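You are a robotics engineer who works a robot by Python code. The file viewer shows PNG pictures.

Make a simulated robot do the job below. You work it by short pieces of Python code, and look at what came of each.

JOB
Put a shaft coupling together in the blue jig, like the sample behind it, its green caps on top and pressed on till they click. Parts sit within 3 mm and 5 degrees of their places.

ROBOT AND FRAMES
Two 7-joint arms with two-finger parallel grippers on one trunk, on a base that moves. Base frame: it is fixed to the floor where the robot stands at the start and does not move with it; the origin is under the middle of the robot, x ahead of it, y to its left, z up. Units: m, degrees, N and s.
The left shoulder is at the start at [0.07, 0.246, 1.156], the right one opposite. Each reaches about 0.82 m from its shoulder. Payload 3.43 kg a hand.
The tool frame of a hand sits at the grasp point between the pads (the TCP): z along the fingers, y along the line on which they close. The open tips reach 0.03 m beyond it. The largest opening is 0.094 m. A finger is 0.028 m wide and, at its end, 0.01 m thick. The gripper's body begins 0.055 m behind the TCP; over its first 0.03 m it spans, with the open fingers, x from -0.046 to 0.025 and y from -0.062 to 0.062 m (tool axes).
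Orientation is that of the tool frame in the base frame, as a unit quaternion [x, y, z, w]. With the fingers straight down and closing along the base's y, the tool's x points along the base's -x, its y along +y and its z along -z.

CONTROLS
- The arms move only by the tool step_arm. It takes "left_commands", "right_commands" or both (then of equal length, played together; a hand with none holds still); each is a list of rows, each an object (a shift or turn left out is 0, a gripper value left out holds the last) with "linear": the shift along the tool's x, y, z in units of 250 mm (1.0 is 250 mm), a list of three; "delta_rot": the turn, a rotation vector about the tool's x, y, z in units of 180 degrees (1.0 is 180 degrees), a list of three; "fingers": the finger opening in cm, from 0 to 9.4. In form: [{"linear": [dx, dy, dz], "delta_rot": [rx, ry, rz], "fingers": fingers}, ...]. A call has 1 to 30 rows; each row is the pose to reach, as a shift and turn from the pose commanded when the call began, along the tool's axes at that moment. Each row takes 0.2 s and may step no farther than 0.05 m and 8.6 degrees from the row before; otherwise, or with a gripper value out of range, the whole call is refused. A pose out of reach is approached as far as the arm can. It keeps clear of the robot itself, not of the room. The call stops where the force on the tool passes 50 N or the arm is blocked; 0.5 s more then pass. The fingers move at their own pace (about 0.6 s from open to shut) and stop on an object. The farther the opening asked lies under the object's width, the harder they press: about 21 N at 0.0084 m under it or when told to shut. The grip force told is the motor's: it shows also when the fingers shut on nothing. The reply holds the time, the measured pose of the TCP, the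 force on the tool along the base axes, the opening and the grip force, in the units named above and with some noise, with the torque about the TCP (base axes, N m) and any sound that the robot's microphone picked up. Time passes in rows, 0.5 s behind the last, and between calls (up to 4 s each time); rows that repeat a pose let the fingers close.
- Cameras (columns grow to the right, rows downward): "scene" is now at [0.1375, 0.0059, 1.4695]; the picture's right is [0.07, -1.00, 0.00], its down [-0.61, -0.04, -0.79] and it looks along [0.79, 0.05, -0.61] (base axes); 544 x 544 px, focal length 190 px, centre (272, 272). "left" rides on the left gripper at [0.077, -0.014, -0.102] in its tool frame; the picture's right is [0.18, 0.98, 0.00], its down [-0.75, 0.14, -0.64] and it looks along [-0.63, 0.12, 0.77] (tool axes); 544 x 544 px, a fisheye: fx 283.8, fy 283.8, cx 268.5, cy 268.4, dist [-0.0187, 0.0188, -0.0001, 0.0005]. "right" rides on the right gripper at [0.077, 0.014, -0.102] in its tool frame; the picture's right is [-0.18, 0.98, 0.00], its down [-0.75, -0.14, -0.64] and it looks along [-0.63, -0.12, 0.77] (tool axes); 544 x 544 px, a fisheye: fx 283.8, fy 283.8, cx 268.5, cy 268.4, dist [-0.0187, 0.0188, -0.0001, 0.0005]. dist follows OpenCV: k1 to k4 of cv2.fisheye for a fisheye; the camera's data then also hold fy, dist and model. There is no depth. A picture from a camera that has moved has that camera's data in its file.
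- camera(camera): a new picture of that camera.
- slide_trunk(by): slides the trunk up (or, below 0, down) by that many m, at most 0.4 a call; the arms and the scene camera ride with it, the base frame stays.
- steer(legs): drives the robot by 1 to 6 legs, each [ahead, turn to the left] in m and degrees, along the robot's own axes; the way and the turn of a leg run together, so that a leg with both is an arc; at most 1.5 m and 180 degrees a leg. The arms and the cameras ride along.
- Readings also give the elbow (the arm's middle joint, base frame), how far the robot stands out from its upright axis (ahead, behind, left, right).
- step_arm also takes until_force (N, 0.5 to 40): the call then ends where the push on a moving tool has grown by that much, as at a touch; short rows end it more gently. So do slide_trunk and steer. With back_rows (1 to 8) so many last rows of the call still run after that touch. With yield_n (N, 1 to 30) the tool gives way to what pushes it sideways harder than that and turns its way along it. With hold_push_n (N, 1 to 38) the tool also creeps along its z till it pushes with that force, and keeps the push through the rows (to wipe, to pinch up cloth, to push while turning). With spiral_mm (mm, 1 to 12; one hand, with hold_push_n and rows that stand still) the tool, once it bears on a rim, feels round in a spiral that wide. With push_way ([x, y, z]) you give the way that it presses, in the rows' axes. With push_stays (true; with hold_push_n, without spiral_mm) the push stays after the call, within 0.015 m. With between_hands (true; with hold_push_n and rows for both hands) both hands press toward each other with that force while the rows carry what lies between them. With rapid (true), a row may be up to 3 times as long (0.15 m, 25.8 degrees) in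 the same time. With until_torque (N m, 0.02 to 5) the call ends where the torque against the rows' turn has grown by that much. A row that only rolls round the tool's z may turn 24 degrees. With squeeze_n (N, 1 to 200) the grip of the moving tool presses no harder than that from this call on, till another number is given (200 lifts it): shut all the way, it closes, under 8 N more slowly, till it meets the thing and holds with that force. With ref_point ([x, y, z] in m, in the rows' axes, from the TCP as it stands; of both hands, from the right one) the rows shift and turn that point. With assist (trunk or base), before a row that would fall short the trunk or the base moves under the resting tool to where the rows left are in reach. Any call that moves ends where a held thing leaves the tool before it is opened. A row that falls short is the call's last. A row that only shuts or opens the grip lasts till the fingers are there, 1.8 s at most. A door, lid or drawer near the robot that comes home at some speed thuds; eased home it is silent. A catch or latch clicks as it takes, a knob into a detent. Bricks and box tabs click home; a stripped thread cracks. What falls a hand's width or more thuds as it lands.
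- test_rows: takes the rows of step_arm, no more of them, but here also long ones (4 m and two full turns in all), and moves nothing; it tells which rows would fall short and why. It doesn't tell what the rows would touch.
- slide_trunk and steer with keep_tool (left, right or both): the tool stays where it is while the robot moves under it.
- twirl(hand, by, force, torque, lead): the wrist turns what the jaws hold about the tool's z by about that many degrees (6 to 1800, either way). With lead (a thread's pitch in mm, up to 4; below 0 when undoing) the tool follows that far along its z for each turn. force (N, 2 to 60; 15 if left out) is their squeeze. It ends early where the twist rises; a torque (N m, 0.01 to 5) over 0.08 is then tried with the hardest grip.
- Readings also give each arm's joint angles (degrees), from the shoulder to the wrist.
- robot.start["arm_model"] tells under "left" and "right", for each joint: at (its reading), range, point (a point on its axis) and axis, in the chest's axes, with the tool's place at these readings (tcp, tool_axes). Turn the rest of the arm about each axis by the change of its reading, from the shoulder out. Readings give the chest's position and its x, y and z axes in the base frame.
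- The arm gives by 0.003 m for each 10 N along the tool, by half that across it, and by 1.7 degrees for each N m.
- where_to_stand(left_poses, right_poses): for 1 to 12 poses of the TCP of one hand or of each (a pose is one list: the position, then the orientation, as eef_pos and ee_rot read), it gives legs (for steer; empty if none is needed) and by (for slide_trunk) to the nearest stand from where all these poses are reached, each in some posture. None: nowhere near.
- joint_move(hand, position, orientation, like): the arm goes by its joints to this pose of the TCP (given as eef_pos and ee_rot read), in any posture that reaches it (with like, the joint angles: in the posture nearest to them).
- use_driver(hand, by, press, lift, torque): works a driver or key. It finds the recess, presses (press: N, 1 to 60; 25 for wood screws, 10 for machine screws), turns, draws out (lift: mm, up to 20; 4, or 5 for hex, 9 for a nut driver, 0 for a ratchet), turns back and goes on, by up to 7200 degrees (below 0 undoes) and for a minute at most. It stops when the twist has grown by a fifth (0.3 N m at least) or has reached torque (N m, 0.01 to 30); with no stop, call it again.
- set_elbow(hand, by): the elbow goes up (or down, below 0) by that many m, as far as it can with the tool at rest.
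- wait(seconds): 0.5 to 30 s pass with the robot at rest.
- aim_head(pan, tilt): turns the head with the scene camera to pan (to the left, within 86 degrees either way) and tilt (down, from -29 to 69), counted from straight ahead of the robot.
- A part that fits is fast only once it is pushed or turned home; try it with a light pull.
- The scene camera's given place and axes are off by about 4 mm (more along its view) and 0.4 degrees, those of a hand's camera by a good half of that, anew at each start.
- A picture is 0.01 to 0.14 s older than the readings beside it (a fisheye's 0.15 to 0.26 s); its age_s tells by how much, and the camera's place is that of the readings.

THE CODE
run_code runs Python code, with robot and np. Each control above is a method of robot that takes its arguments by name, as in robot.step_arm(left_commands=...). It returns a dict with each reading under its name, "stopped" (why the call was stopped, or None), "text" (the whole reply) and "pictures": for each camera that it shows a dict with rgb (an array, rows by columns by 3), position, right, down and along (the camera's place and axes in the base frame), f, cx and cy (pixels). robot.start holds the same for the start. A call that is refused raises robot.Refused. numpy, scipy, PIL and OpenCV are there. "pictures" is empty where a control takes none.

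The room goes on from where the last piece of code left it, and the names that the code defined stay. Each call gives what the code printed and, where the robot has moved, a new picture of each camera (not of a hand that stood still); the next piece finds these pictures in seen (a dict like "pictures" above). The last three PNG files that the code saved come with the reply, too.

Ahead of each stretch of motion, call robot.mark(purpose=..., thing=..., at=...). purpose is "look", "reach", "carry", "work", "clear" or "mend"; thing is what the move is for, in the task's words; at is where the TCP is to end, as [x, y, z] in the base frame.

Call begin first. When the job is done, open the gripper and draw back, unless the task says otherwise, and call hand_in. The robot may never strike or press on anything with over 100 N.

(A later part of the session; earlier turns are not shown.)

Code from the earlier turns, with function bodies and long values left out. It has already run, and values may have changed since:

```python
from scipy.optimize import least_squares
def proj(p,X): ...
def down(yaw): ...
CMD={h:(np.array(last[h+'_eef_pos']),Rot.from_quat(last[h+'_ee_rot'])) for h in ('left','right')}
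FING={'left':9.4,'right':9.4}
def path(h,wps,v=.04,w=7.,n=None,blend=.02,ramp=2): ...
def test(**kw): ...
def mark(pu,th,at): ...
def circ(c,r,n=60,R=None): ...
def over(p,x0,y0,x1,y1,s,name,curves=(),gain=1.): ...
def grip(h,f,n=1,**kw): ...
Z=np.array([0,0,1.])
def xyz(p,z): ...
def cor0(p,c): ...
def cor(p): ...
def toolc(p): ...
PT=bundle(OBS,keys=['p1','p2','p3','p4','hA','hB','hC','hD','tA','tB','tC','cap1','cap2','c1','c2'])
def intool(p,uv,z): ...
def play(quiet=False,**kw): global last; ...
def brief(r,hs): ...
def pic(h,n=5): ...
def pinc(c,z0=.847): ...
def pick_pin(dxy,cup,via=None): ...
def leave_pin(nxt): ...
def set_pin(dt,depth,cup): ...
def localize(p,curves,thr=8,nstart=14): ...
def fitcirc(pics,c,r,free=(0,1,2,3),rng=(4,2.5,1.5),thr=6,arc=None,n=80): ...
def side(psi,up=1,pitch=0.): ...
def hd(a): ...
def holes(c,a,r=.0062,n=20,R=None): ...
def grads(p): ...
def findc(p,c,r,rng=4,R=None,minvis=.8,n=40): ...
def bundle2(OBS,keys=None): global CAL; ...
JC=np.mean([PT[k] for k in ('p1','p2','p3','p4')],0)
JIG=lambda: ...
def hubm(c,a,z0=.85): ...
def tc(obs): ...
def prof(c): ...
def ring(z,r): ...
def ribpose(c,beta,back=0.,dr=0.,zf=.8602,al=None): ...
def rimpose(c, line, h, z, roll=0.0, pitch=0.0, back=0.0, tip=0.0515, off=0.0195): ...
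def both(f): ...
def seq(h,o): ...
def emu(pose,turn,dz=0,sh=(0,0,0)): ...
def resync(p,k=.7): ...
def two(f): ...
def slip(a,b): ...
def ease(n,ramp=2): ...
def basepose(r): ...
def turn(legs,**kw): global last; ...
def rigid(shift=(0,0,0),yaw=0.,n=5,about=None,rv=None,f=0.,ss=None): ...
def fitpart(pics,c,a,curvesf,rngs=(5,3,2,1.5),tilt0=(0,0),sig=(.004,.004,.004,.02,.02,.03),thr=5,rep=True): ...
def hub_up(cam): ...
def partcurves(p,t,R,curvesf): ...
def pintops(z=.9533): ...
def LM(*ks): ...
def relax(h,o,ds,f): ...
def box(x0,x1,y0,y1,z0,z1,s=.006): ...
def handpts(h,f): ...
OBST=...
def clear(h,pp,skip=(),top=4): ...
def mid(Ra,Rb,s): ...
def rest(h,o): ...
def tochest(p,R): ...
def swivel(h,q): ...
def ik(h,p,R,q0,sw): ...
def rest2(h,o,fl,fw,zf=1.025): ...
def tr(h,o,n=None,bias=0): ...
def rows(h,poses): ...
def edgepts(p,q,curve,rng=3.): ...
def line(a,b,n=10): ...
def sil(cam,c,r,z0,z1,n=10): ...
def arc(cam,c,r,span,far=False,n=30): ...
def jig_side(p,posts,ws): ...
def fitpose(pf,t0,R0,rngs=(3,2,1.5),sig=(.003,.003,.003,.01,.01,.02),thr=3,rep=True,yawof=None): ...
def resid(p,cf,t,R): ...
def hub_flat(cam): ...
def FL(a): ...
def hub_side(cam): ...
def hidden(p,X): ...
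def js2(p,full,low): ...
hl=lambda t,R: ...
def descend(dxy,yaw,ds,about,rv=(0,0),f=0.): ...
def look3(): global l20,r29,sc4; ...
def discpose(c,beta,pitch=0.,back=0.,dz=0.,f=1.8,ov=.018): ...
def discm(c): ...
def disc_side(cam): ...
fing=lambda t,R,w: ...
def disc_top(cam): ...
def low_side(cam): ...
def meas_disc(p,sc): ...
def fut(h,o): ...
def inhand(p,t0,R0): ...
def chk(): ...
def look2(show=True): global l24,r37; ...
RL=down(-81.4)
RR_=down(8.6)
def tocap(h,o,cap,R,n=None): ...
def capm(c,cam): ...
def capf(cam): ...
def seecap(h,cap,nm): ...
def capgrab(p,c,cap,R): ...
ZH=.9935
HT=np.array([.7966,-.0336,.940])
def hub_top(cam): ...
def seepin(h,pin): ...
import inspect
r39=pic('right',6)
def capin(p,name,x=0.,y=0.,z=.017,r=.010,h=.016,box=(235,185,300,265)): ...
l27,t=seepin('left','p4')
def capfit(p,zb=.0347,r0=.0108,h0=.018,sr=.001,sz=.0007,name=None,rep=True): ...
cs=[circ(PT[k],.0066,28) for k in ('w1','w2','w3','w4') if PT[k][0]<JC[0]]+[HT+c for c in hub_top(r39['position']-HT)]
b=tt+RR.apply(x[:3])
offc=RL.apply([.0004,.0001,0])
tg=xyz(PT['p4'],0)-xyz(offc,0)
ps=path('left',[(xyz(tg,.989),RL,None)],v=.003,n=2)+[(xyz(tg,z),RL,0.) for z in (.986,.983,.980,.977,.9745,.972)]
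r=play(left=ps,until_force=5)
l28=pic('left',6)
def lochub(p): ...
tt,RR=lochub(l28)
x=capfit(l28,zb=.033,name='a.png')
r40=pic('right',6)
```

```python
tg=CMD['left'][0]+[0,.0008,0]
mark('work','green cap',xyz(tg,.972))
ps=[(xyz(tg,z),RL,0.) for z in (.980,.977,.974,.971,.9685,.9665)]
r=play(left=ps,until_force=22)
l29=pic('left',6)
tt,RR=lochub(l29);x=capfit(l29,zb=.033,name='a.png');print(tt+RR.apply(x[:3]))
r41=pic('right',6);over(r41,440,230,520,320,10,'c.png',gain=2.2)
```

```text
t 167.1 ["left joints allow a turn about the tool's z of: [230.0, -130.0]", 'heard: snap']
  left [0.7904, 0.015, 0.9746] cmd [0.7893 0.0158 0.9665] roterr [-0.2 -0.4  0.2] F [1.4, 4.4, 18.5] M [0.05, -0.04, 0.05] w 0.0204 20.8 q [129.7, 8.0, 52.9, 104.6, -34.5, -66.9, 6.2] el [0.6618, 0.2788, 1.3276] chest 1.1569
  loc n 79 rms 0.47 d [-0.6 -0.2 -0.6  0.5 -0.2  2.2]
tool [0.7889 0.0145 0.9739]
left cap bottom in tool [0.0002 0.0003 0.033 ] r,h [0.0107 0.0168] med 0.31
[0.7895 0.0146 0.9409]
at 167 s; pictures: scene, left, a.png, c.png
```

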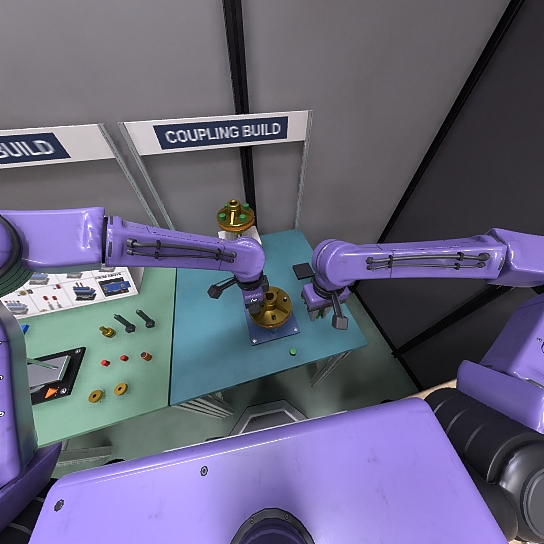

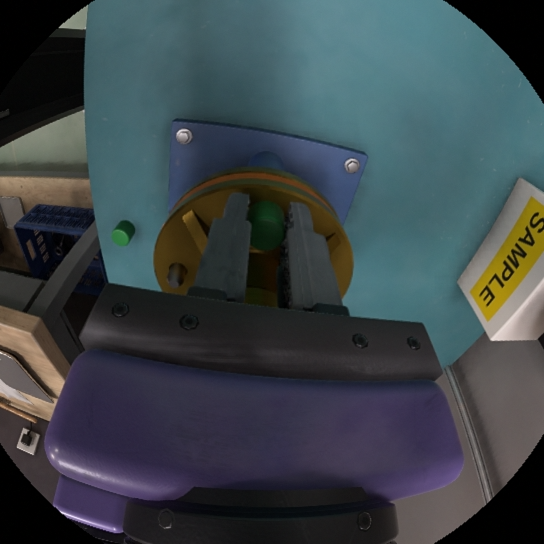

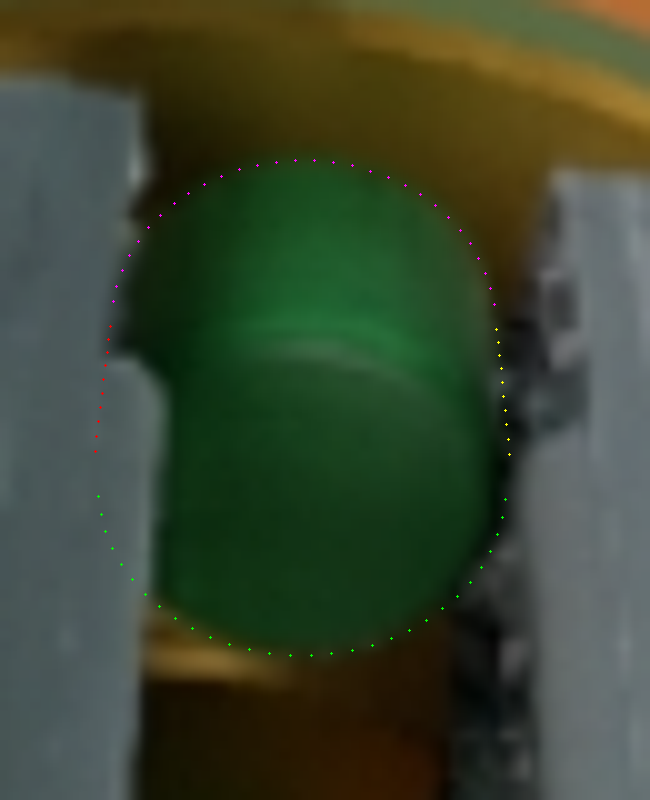

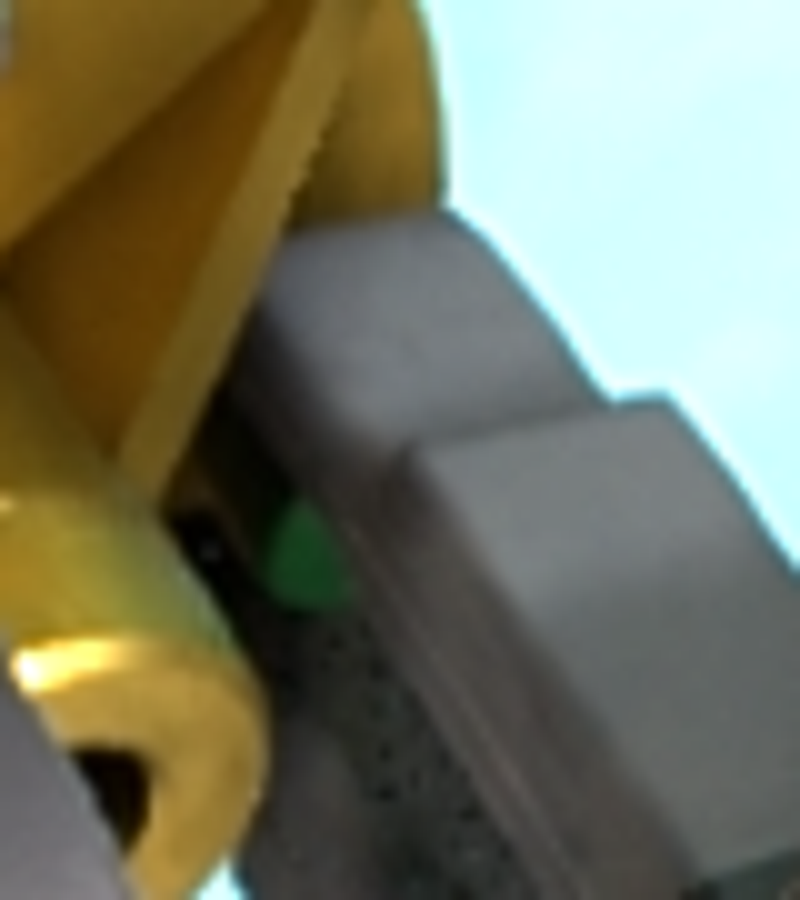

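```python
mark('work','green cap',xyz(tg,.9765))
ps=[(xyz(tg,z),RL,0.) for z in (.972,.9765)]
r=play(left=ps)
l30=pic('left',6)
tt,RR=lochub(l30);x=capfit(l30,zb=.033,name='a.png');print(tt+RR.apply(x[:3]))
print(OBST)
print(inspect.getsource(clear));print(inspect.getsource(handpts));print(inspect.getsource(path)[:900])
```

```text
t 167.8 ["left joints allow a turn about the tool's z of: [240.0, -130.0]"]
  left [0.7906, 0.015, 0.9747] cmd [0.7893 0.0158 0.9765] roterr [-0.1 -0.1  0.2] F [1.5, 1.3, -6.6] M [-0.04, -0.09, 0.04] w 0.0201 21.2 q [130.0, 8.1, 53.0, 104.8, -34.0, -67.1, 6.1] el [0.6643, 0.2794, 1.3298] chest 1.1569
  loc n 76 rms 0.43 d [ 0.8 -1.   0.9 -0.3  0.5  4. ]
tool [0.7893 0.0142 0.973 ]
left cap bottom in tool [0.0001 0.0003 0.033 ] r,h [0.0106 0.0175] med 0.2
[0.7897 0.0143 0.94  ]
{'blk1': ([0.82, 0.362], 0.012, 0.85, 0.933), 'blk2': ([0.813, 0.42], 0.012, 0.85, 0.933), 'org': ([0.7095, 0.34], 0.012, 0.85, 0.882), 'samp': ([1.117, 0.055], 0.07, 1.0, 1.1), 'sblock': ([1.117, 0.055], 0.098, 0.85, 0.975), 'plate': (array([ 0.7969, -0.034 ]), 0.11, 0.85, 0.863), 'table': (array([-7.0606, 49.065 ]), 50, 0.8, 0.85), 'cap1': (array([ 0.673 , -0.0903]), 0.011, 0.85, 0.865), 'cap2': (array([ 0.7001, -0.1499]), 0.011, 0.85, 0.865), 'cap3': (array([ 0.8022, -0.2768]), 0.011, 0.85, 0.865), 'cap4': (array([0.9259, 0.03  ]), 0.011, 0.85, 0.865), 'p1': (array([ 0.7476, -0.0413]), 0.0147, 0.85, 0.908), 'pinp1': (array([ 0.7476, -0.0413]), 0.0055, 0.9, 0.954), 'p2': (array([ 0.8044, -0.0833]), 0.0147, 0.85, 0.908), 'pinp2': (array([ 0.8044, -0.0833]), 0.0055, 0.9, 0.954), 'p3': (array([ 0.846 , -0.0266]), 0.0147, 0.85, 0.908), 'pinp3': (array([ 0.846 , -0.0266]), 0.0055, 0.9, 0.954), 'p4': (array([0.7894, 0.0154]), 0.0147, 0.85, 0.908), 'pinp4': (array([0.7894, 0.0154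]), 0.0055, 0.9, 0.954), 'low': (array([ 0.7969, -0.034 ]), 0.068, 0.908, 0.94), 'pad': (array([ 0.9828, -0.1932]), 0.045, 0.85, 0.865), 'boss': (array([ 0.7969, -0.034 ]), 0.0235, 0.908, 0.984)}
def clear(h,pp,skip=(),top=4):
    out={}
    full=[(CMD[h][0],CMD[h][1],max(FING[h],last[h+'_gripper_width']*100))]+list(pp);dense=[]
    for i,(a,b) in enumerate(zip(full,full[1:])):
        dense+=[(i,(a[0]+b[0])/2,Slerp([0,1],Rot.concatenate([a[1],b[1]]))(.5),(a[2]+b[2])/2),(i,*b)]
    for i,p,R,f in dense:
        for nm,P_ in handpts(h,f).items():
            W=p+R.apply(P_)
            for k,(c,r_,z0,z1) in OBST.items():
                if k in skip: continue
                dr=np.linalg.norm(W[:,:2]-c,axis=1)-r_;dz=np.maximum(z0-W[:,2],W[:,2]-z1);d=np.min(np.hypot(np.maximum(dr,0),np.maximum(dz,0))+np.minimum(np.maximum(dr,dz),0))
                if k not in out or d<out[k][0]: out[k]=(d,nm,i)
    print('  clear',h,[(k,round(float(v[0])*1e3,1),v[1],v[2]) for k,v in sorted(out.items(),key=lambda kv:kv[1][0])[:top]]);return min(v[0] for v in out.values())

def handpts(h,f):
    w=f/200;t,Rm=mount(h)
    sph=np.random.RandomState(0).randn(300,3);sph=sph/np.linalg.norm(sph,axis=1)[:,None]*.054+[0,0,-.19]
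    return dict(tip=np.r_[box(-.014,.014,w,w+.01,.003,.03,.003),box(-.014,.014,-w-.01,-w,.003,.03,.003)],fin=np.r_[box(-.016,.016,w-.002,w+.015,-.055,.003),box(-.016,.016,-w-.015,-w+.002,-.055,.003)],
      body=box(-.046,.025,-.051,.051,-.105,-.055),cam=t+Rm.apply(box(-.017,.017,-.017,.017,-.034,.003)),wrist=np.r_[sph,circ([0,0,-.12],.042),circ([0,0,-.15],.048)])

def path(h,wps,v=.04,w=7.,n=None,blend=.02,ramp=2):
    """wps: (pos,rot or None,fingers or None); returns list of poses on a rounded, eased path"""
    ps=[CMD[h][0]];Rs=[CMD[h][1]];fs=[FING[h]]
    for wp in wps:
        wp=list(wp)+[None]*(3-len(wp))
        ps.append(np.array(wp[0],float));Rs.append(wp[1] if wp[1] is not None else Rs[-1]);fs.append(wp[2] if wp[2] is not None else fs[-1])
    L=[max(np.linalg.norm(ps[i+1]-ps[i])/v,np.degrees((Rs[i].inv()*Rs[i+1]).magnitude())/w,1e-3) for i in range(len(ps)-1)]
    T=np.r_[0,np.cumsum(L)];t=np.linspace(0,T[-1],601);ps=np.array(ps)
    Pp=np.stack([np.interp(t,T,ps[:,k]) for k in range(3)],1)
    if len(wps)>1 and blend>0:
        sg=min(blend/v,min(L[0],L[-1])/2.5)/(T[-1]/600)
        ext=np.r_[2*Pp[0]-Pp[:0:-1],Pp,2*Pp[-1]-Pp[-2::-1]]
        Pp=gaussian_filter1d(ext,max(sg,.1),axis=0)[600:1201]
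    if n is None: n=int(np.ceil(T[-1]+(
at 168 s; pictures: scene, a.png
```

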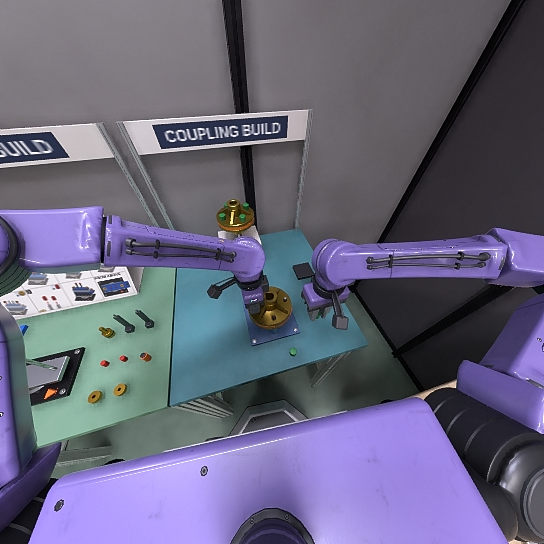

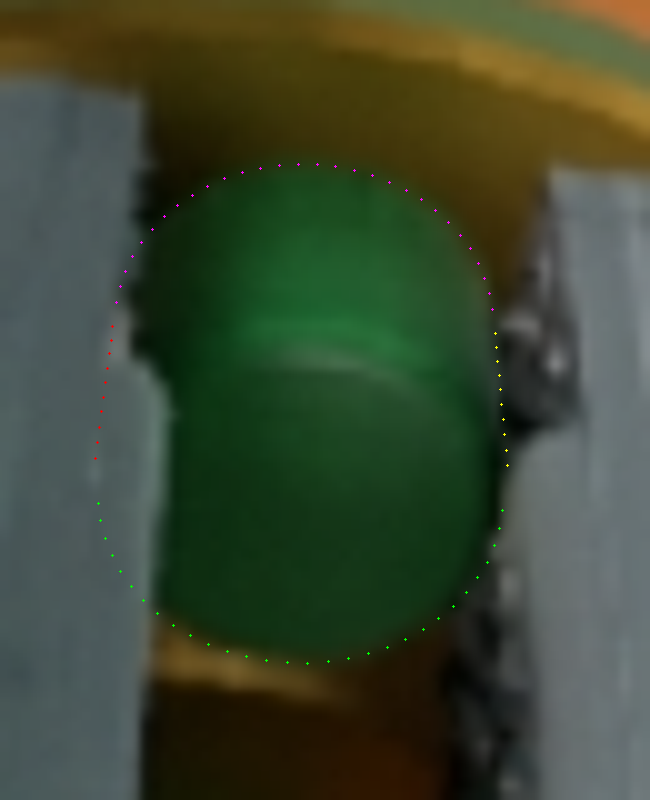

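```python
for k in ('cap2','cap4'): OBST.pop(k,None)
OBST['pinp4']=(PT['p4'][:2],.0106,.9,.9575)
c0=CMD['left'][0].copy()
LEND=np.array([.74,.22,1.07])
p_open=[(xyz(c0,.975),RL,2.8)]
mark('clear','green cap',xyz(c0,.975))
play(left=p_open)
pl=path('left',[(xyz(c0+.004*hd(98.6),1.005),None,None),(LEND,down(-60),None)],v=.036,blend=.012)
xr=capfit(r39,zb=.0335)
tgr=xyz(PT['p1'],ZH+.001)-xyz(RR_.apply([xr[0],xr[1],0]),0)
pr=[(CMD['right'][0],CMD['right'][1],0.)]*3+path('right',[(tgr,RR_,None)],v=.028)
print(len(pl),len(pr));print([np.round(p[0],4) for p in pl])
clear('left',pl);clear('right',pr)
N=max(len(pl),len(pr));pl+=[pl[-1]]*(N-len(pl));pr+=[pr[-1]]*(N-len(pr))
print([round(float(np.linalg.norm(a[0]-b[0])),3) for a,b in zip(pl,pr)])
test(left=pl,right=pr)
```

```text
t 168.6 ["left joints allow a turn about the tool's z of: [240.0, -130.0]"]
  left [0.7896, 0.0137, 0.9738] cmd [0.7893 0.0158 0.975 ] roterr [-0.2  0.3  0.2] F [0.1, 0.4, 0.4] M [0.01, 0.0, -0.02] w 0.0281 0.1 q [129.7, 8.0, 53.1, 104.2, -33.2, -67.8, 5.8] el [0.664, 0.276, 1.3279] chest 1.157
right cap bottom in tool [-0.0007 -0.0002  0.0335] r,h [0.0103 0.0179] med 0.28
9 10
[array([0.789 , 0.0176, 0.9864]), array([0.7871, 0.0265, 1.0046]), array([0.7797, 0.0569, 1.0171]), array([0.7718, 0.0895, 1.0277]), array([0.7638, 0.1222, 1.0382]), array([0.7559, 0.1548, 1.0488]), array([0.7479, 0.1874, 1.0594]), array([0.7426, 0.2091, 1.0665]), array([0.74, 0.22, 1.07])]
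  clear left [('pinp4', 3.4, 'tip', 0), ('low', 10.7, 'tip', 0), ('boss', 13.7, 'fin', 0), ('pinp1', 39.7, 'tip', 0)]
  clear right [('pinp1', 10.5, 'tip', 9), ('boss', 13.0, 'tip', 9), ('low', 24.5, 'tip', 9), ('pinp2', 43.1, 'tip', 7)]
[0.183, 0.19, 0.218, 0.242, 0.259, 0.27, 0.281, 0.282, 0.279, 0.272]
every row is in reach
at 169 s; pictures: scene, left
```

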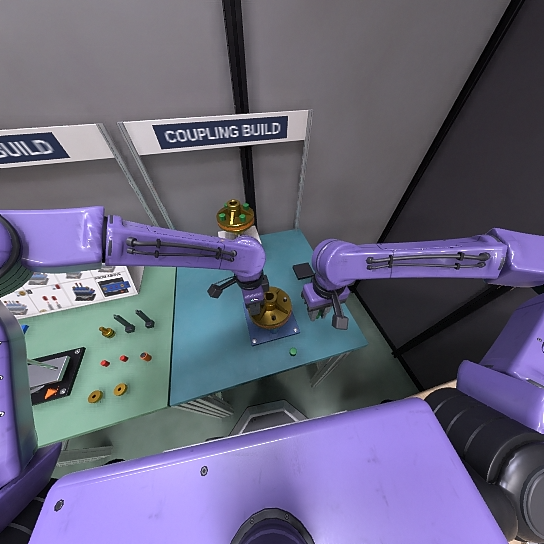

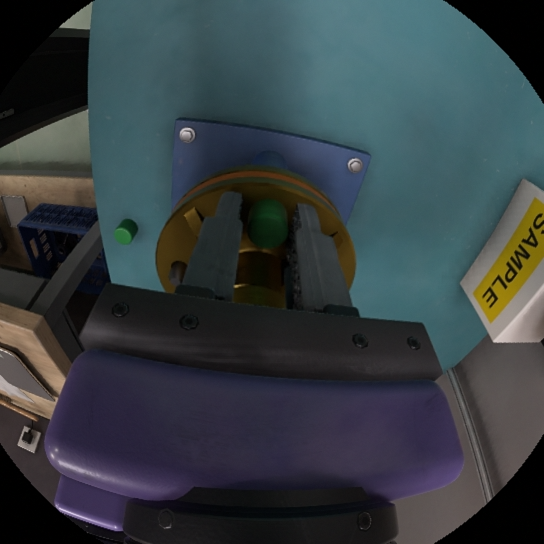

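```python
mark('carry','green cap',tgr)
play(left=pl,right=pr)
def seepin2(pin):
    p=pic('right',6);tt,RR=lochub(p);x=capfit(p,zb=.0335,r0=.0105,h0=.0175,sr=.0003,name='a.png');b=tt+RR.apply(x[:3])
    print('pin-cap',xyz(PT[pin],.953)-b,'rot err',(RR*CMD['right'][1].inv()).as_rotvec(degrees=True))
    cs=[circ(PT[k],.0066,28) for k in ('w1','w2','w3','w4') if (PT[k]-JC)[:2]@(p['position']-JC)[:2]>0]+[HT+c for c in hub_top(p['position']-HT)]
    over(p,130,80,410,330,3.8,'b.png',cs+pintops(.953)+[circ(xyz(PT[pin],.940),.0062,30)],gain=1.5);return p,b
r42,b=seepin2('p1')
l31=pic('left',6);over(l31,0,0,544,544,1.8,'c.png',gain=1.3)
```

```text
t 171.1 ["left joints allow a turn about the tool's z of: [250.0, -170.0]", "right joints allow a turn about the tool's z of: [140.0, -320.0]"]
  left [0.7392, 0.2176, 1.0709] cmd [0.74 0.22 1.07] roterr [-0.1 -0.1 -0.1] F [-0.1, -0.7, 0.7] M [-0.01, -0.02, 0.01] w 0.0281 0.0 q [158.0, 47.9, 37.5, 128.3, -28.6, -86.9, 17.1] el [0.5206, 0.4581, 1.3408] chest 1.1574
  right [0.7462, -0.043, 0.9945] cmd [ 0.7468 -0.0412  0.9945] roterr [-0.1 -0.2  0. ] F [-0.2, -0.6, 0.1] M [-0.01, 0.01, -0.03] w 0.0198 20.9 q [121.6, 31.5, 65.8, 122.5, -45.8, -84.5, 100.6] el [0.6887, -0.3577, 1.2837] chest 1.1574
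  loc n 71 rms 0.55 d [ 0.1 -1.1  0.4 -0.6  0.3  0.7]
tool [ 0.7459 -0.0431  0.9934]
right cap bottom in tool [-0.0011 -0.0002  0.0334] r,h [0.0109 0.0173] med 0.31
pin-cap [ 0.0004  0.0018 -0.007 ] rot err [-0.033  -0.1567 -0.0146]
at 171 s; pictures: scene, right, left, a.png, b.png, c.png
```

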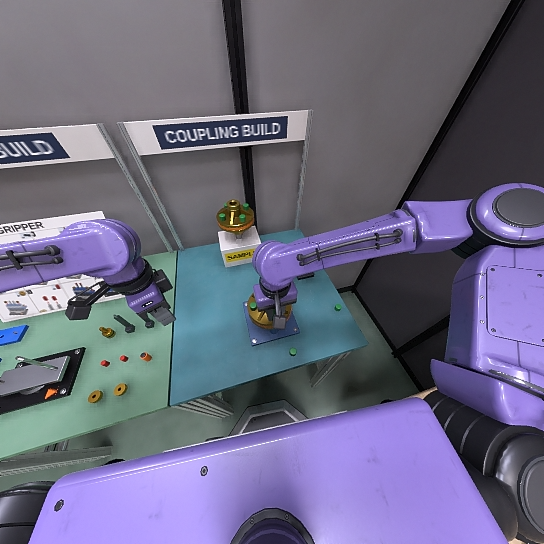

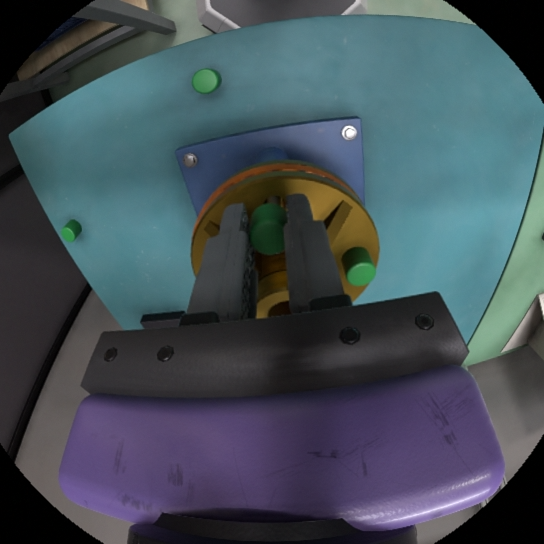

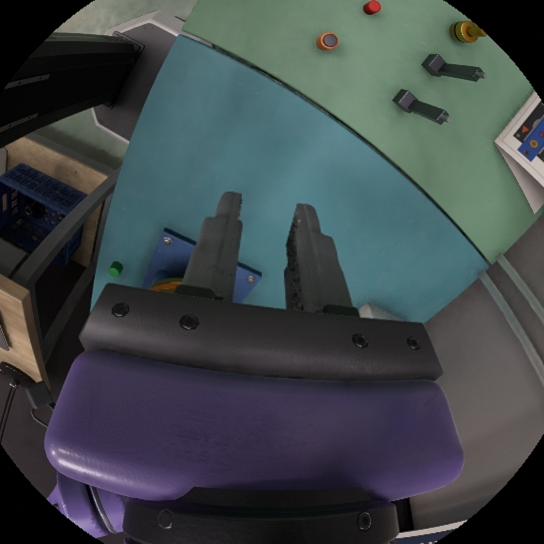

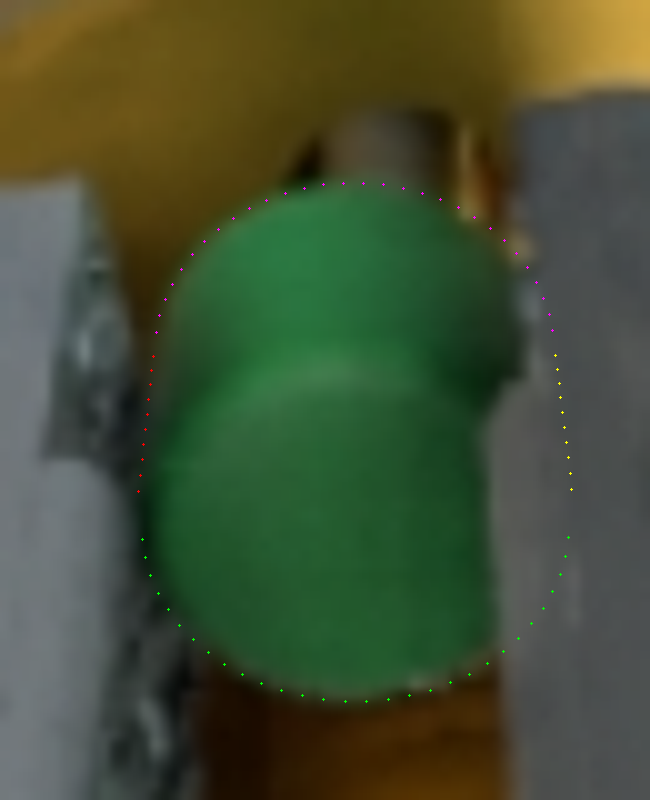

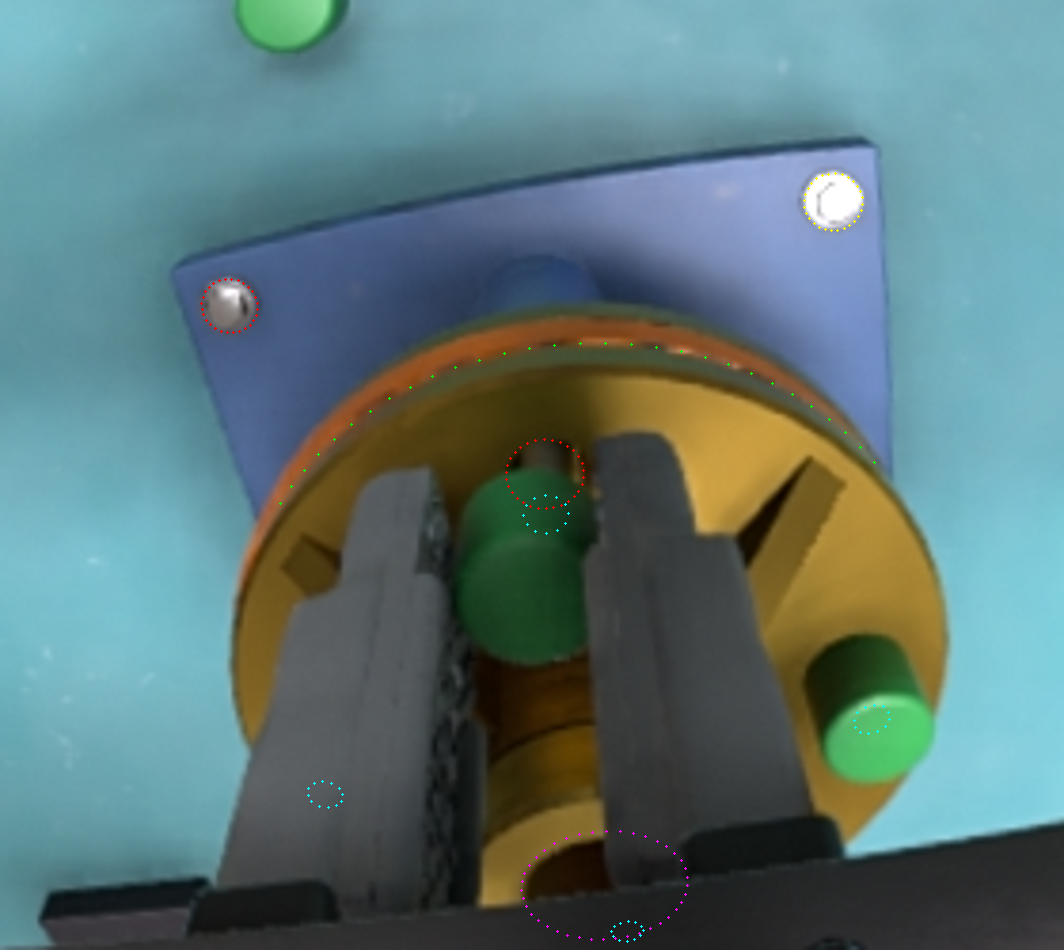

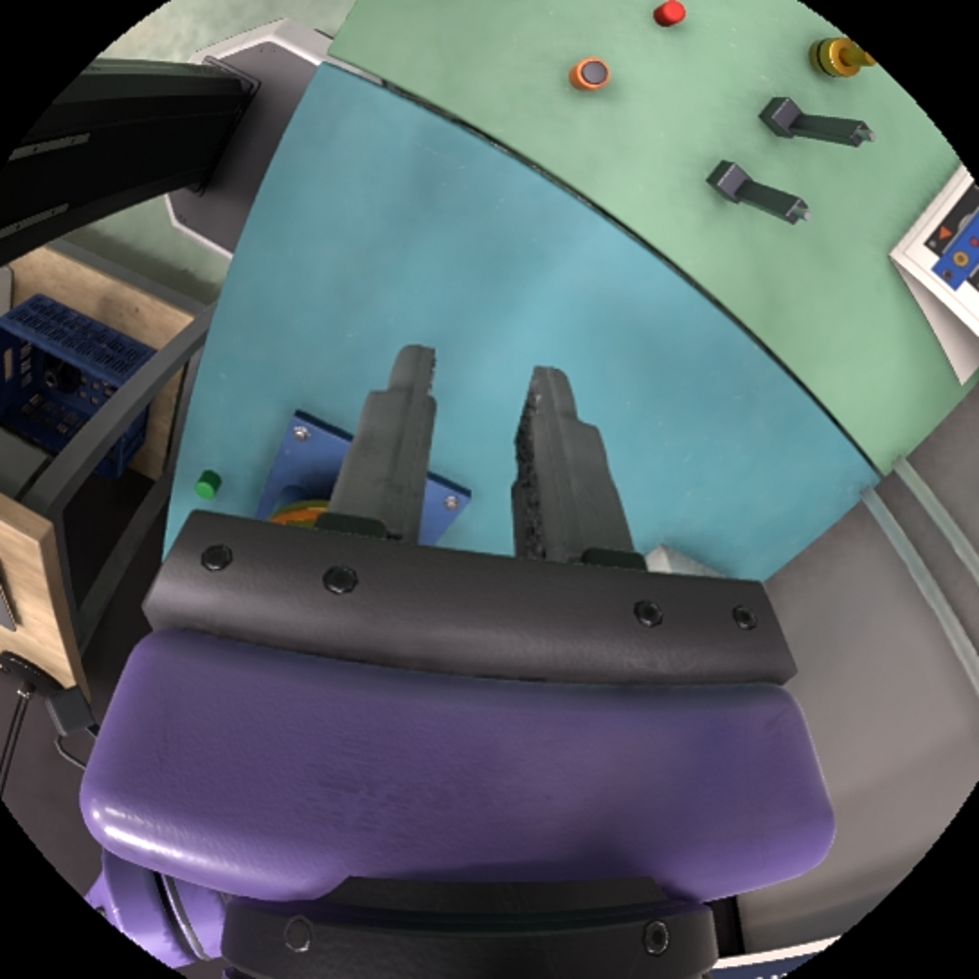

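```python
def presscap(p,b,pin,R,extra=(0,0)):
    tt,RR=toolc(p);resync(p,.6);x=RR.inv().apply(b-tt)
    tg=xyz(PT[pin],0)-xyz(R.apply(x),0)+np.r_[extra,0]
    mark('work','green cap',xyz(tg,.9735))
    ps=path('right',[(xyz(tg,.989),R,None)],v=.003,n=2)+[(xyz(tg,z),R,0.) for z in (.9855,.982,.978,.974,.970,.9665)]
    r=play(right=ps,until_force=22);return r,tg
r,tg=presscap(r42,b,'p1',RR_,(0,.0003))
r43=pic('right',6);tt,RR=lochub(r43);x=capfit(r43,zb=.0335,name='a.png');print(tt+RR.apply(x[:3]))
```

```text
t 173.2 ["right joints allow a turn about the tool's z of: [140.0, -320.0]", 'heard: snap']
  right [0.7468, -0.0411, 0.9747] cmd [ 0.7464 -0.041   0.9665] roterr [-0.2 -0.6  0. ] F [0.2, -4.5, 18.4] M [-0.09, -0.09, -0.01] w 0.0206 21.0 q [119.8, 30.1, 63.9, 122.3, -49.8, -81.5, 100.7] el [0.6924, -0.351, 1.2765] chest 1.1572
  loc n 71 rms 0.58 d [ 0.8 -0.7  1.4 -0.4  0.5  1.9]
tool [ 0.7462 -0.0407  0.9742]
right cap bottom in tool [-0.0035 -0.0005  0.0334] r,h [0.0129 0.0111] med 0.6
[ 0.75   -0.0408  0.9408]
at 173 s; pictures: scene, right, a.png
```

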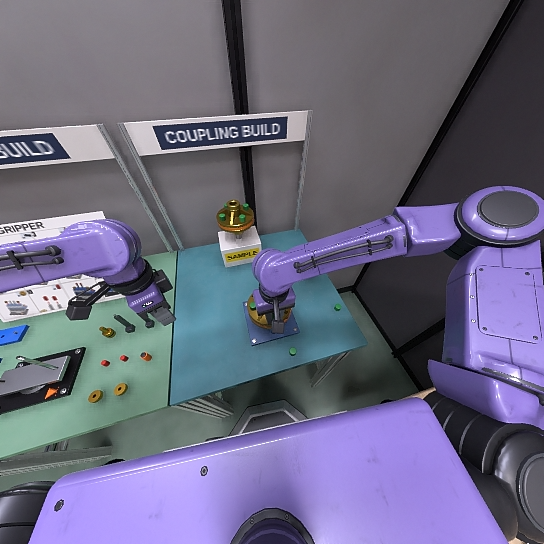

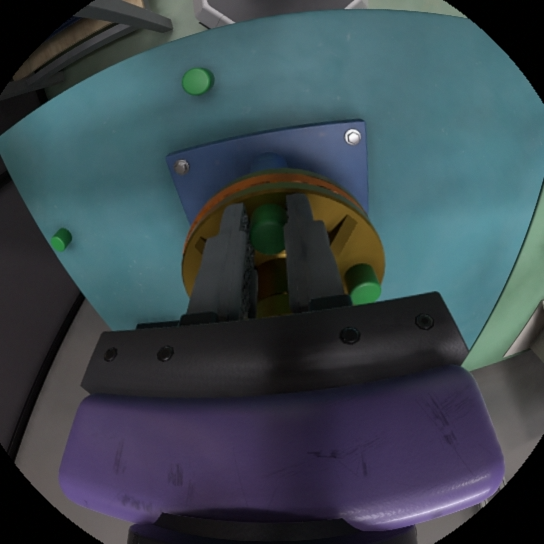

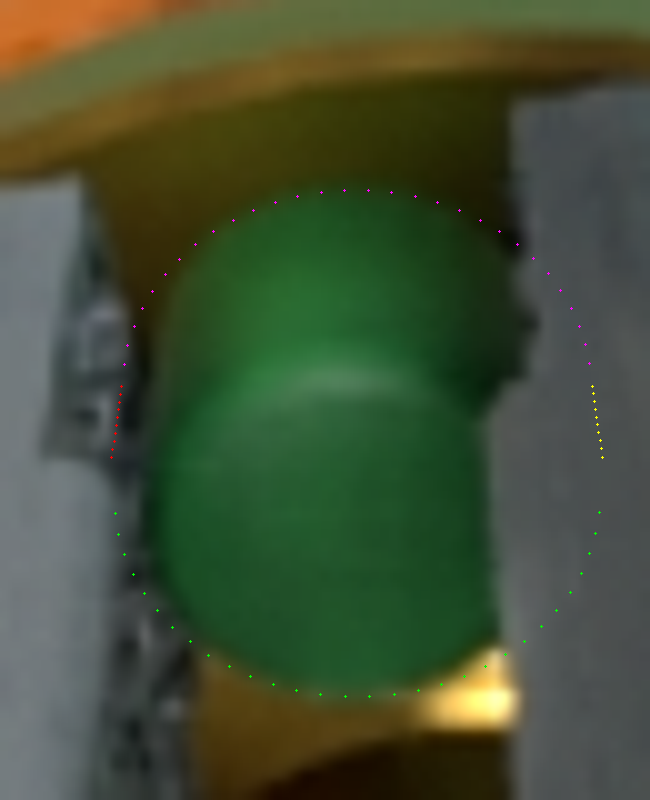

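```python
def pullcheck(tg,R):
    mark('work','green cap',xyz(tg,.9765))
    r=play(right=[(xyz(tg,z),R,0.) for z in (.972,.9765)]);return r['right_wrist_force'][2]
fz=pullcheck(tg,RR_)
OBST['pinp1']=(PT['p1'][:2],.0106,.9,.9575)
def leave(tg,R,wps,**kw):
    sv=CMD['right'],FING['right'];CMD['right']=(xyz(tg,.9755),R);FING['right']=2.8
    out=R.apply([1,0,0]) if (tg-JC)[:2]@R.apply([1,0,0])[:2]>0 else -R.apply([1,0,0])
    ps=[(xyz(tg,.9765),R,2.8)]+path('right',wps,**kw)
    CMD['right'],FING['right']=sv;return ps
h1=xyz(PT['cap1'],.915)
pr=leave(tg,RR_,[(xyz(tg-.004*hd(8.6),1.0),None,None),(xyz(tg-.03*hd(8.6),1.003),None,3.0),(xyz(h1,.965),None,3.6),(h1,None,3.6)],v=.024,blend=.012)
print(len(pr),[np.round(p[0],4) for p in pr]);clear('right',pr);test(right=pr)
```

```text
t 173.9 ["right joints allow a turn about the tool's z of: [140.0, -320.0]"]
  right [0.7472, -0.0411, 0.9748] cmd [ 0.7464 -0.041   0.9765] roterr [-0.3 -0.1  0. ] F [-0.7, -2.6, -6.4] M [-0.08, -0.05, 0.02] w 0.0199 21.0 q [119.3, 30.5, 64.8, 122.4, -49.3, -82.6, 101.1] el [0.6954, -0.3532, 1.2718] chest 1.1564
11 [array([ 0.7464, -0.041 ,  0.9765]), array([ 0.7451, -0.0412,  0.9825]), array([ 0.7408, -0.0419,  0.9947]), array([ 0.7245, -0.045 ,  1.0012]), array([ 0.7083, -0.0544,  0.9954]), array([ 0.6952, -0.0676,  0.9843]), array([ 0.6824, -0.0807,  0.9728]), array([ 0.674 , -0.0893,  0.9578]), array([ 0.673 , -0.0903,  0.9368]), array([ 0.673 , -0.0903,  0.9223]), array([ 0.673 , -0.0903,  0.915 ])]
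  clear right [('pinp1', 0.9, 'tip', 0), ('low', 6.5, 'tip', 0), ('boss', 12.7, 'fin', 0), ('cap1', 21.2, 'tip', 10)]
every row is in reach
at 174 s; pictures: scene
```

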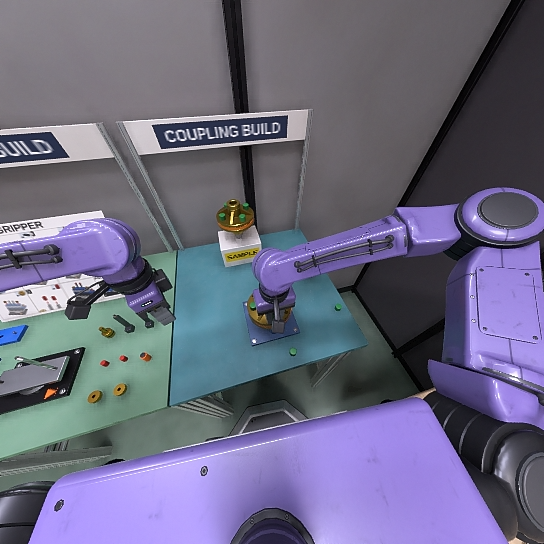

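```python
mark('clear','green cap',pr[0][0]);play(right=pr[:1],quiet=True)
mark('reach','green cap',PT['cap1']+.018*Z);play(right=pr[1:])
r44,c1=seecap('right','cap1','a.png')
```

```text
t 177.8 ["right joints allow a turn about the tool's z of: [160.0, -290.0]"]
  right [0.6735, -0.0908, 0.9155] cmd [ 0.673  -0.0903  0.915 ] roterr [-0.   0.1  0. ] F [0.4, -0.7, -0.5] M [0.01, 0.0, 0.03] w 0.0349 0.0 q [116.8, 39.2, 56.1, 140.4, -67.4, -75.7, 110.1] el [0.6838, -0.393, 1.25] chest 1.1559
right cap [ 0.6727 -0.0903  0.8649] map [ 0.673  -0.0903  0.8647] tool [ 0.673  -0.0916  0.915 ] rel [-0.0003  0.0013 -0.0501] rot [-0.0202  0.1031  0.0553]
at 178 s; pictures: scene, right, a.png
```

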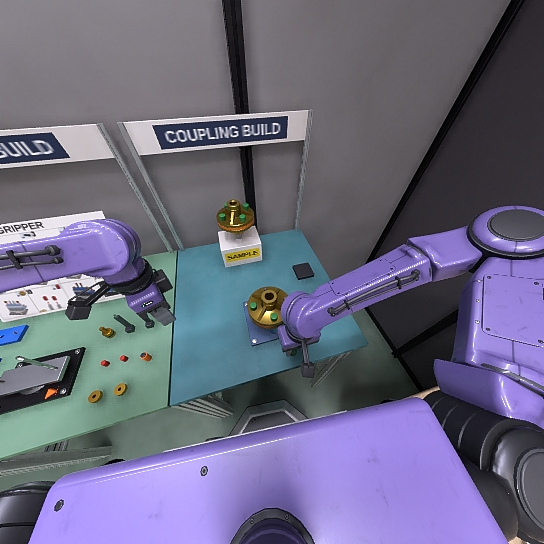

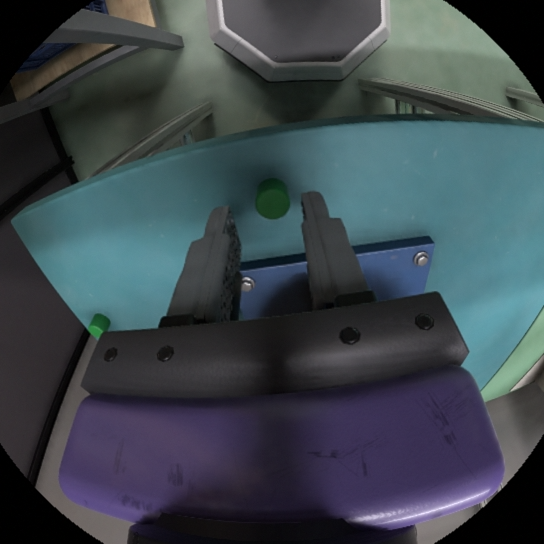

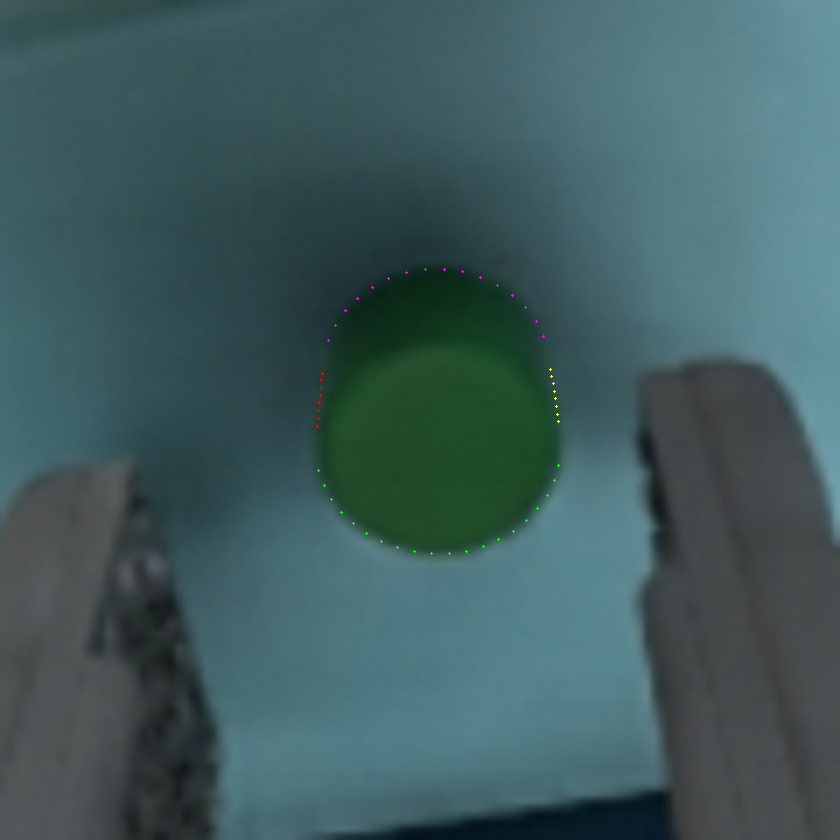

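```python
ps=capgrab(r44,c1,'cap1',RR_)
clear('right',ps,skip=('cap1',));test(right=ps)
play(right=ps)
OBST.pop('cap1',None)
tg3=xyz(PT['p3'],ZH+.001)
pr=path('right',[([.676,-.092,.965],None,None),([.735,-.105,1.012],None,None),([.845,-.092,1.012],None,None),(tg3,RR_,None)],v=.036,blend=.022)
print(len(pr),[np.round(p[0],4) for p in pr]);clear('right',pr,top=6);test(right=pr)
r45=pic('right',5);x=capfit(r45,zb=.0335,r0=.0105,h0=.0175,sr=.0003,name='a.png')
```

```text
clear right [('table', 2.7, 'tip', 3), ('plate', 7.4, 'tip', 2), ('low', 16.8, 'body', 3), ('pinp1', 24.3, 'body', 1)]
every row is in reach
t 179.4 ["right joints allow a turn about the tool's z of: [60.0, -290.0]"]
  right [0.6725, -0.09, 0.8834] cmd [ 0.673  -0.0903  0.8827] roterr [-0.2 -0.2  0. ] F [-0.9, -0.5, -0.8] M [0.0, -0.03, 0.0] w 0.02 21.0 q [112.8, 36.1, 53.0, 138.6, -74.9, -72.3, 112.1] el [0.6969, -0.3812, 1.2357] chest 1.1559
12 [array([ 0.6734, -0.0905,  0.894 ]), array([ 0.6743, -0.091 ,  0.9164]), array([ 0.6779, -0.0922,  0.9489]), array([ 0.6923, -0.0956,  0.9757]), array([ 0.7169, -0.1005,  0.9963]), array([ 0.7458, -0.1025,  1.0091]), array([ 0.7783, -0.0998,  1.0119]), array([ 0.8112, -0.0954,  1.0118]), array([ 0.8366, -0.0844,  1.0097]), array([ 0.845 , -0.0587,  1.0031]), array([ 0.8458, -0.0374,  0.9974]), array([ 0.846 , -0.0266,  0.9945])]
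  clear right [('table', 8.4, 'tip', 0), ('plate', 8.8, 'tip', 0), ('boss', 10.3, 'tip', 10), ('pinp3', 10.5, 'tip', 11), ('low', 17.0, 'body', 0), ('pinp1', 23.8, 'body', 1)]
every row is in reach
right cap bottom in tool [ 0.     -0.0004  0.0335] r,h [0.0106 0.0174] med 0.22
at 179 s; pictures: scene, right, a.png
```

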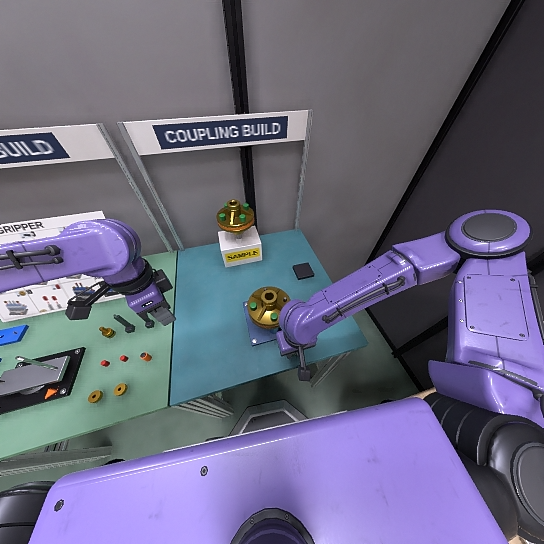

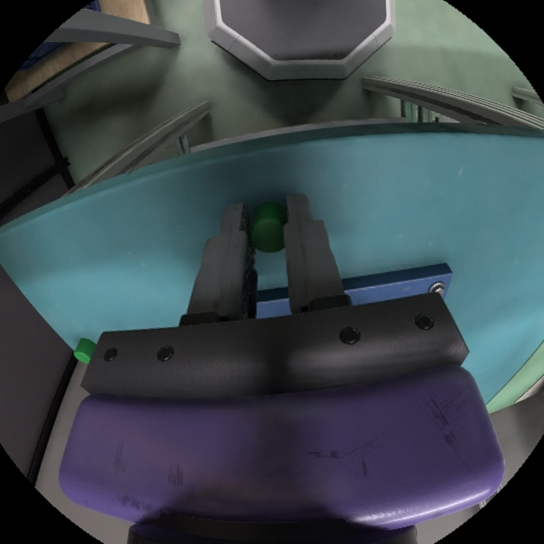

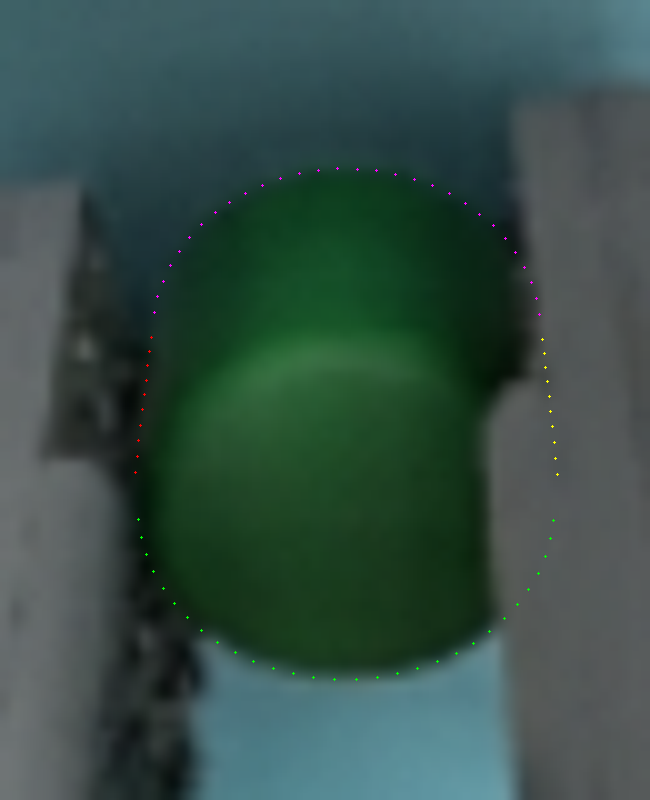

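```python
tg3=xyz(PT['p3'],ZH+.002)
pr=path('right',[([.676,-.092,.965],None,None),([.735,-.105,1.014],None,None),([.85,-.088,1.018],None,None),(tg3,RR_,None)],v=.036,blend=.022)
clear('right',pr,top=6)
mark('carry','green cap',tg3);play(right=pr)
r46,b=seepin2('p3')
```

```text
clear right [('table', 8.4, 'tip', 0), ('plate', 8.8, 'tip', 0), ('boss', 11.3, 'tip', 10), ('pinp3', 11.5, 'tip', 11), ('low', 17.0, 'body', 0), ('pinp1', 23.8, 'body', 1)]
t 182.3 ["right joints allow a turn about the tool's z of: [140.0, -300.0]"]
  right [0.8459, -0.0252, 0.9956] cmd [ 0.846  -0.0266  0.9955] roterr [-0.2 -0.1  0. ] F [-0.9, 1.5, -0.4] M [0.03, -0.03, 0.0] w 0.02 21.1 q [116.5, 23.9, 65.3, 100.0, -42.2, -88.0, 87.7] el [0.7112, -0.32, 1.268] chest 1.1566
  loc n 82 rms 0.64 d [-1.6 -0.5  2.5  5.8 -0.8 -2.2]
tool [ 0.8468 -0.0264  0.9927]
right cap bottom in tool [-0.0009 -0.0005  0.0334] r,h [0.0115 0.0149] med 0.44
pin-cap [-0.0018  0.0005 -0.0063] rot err [-0.3308  0.0544  0.0774]
at 182 s; pictures: scene, right, a.png, b.png
```

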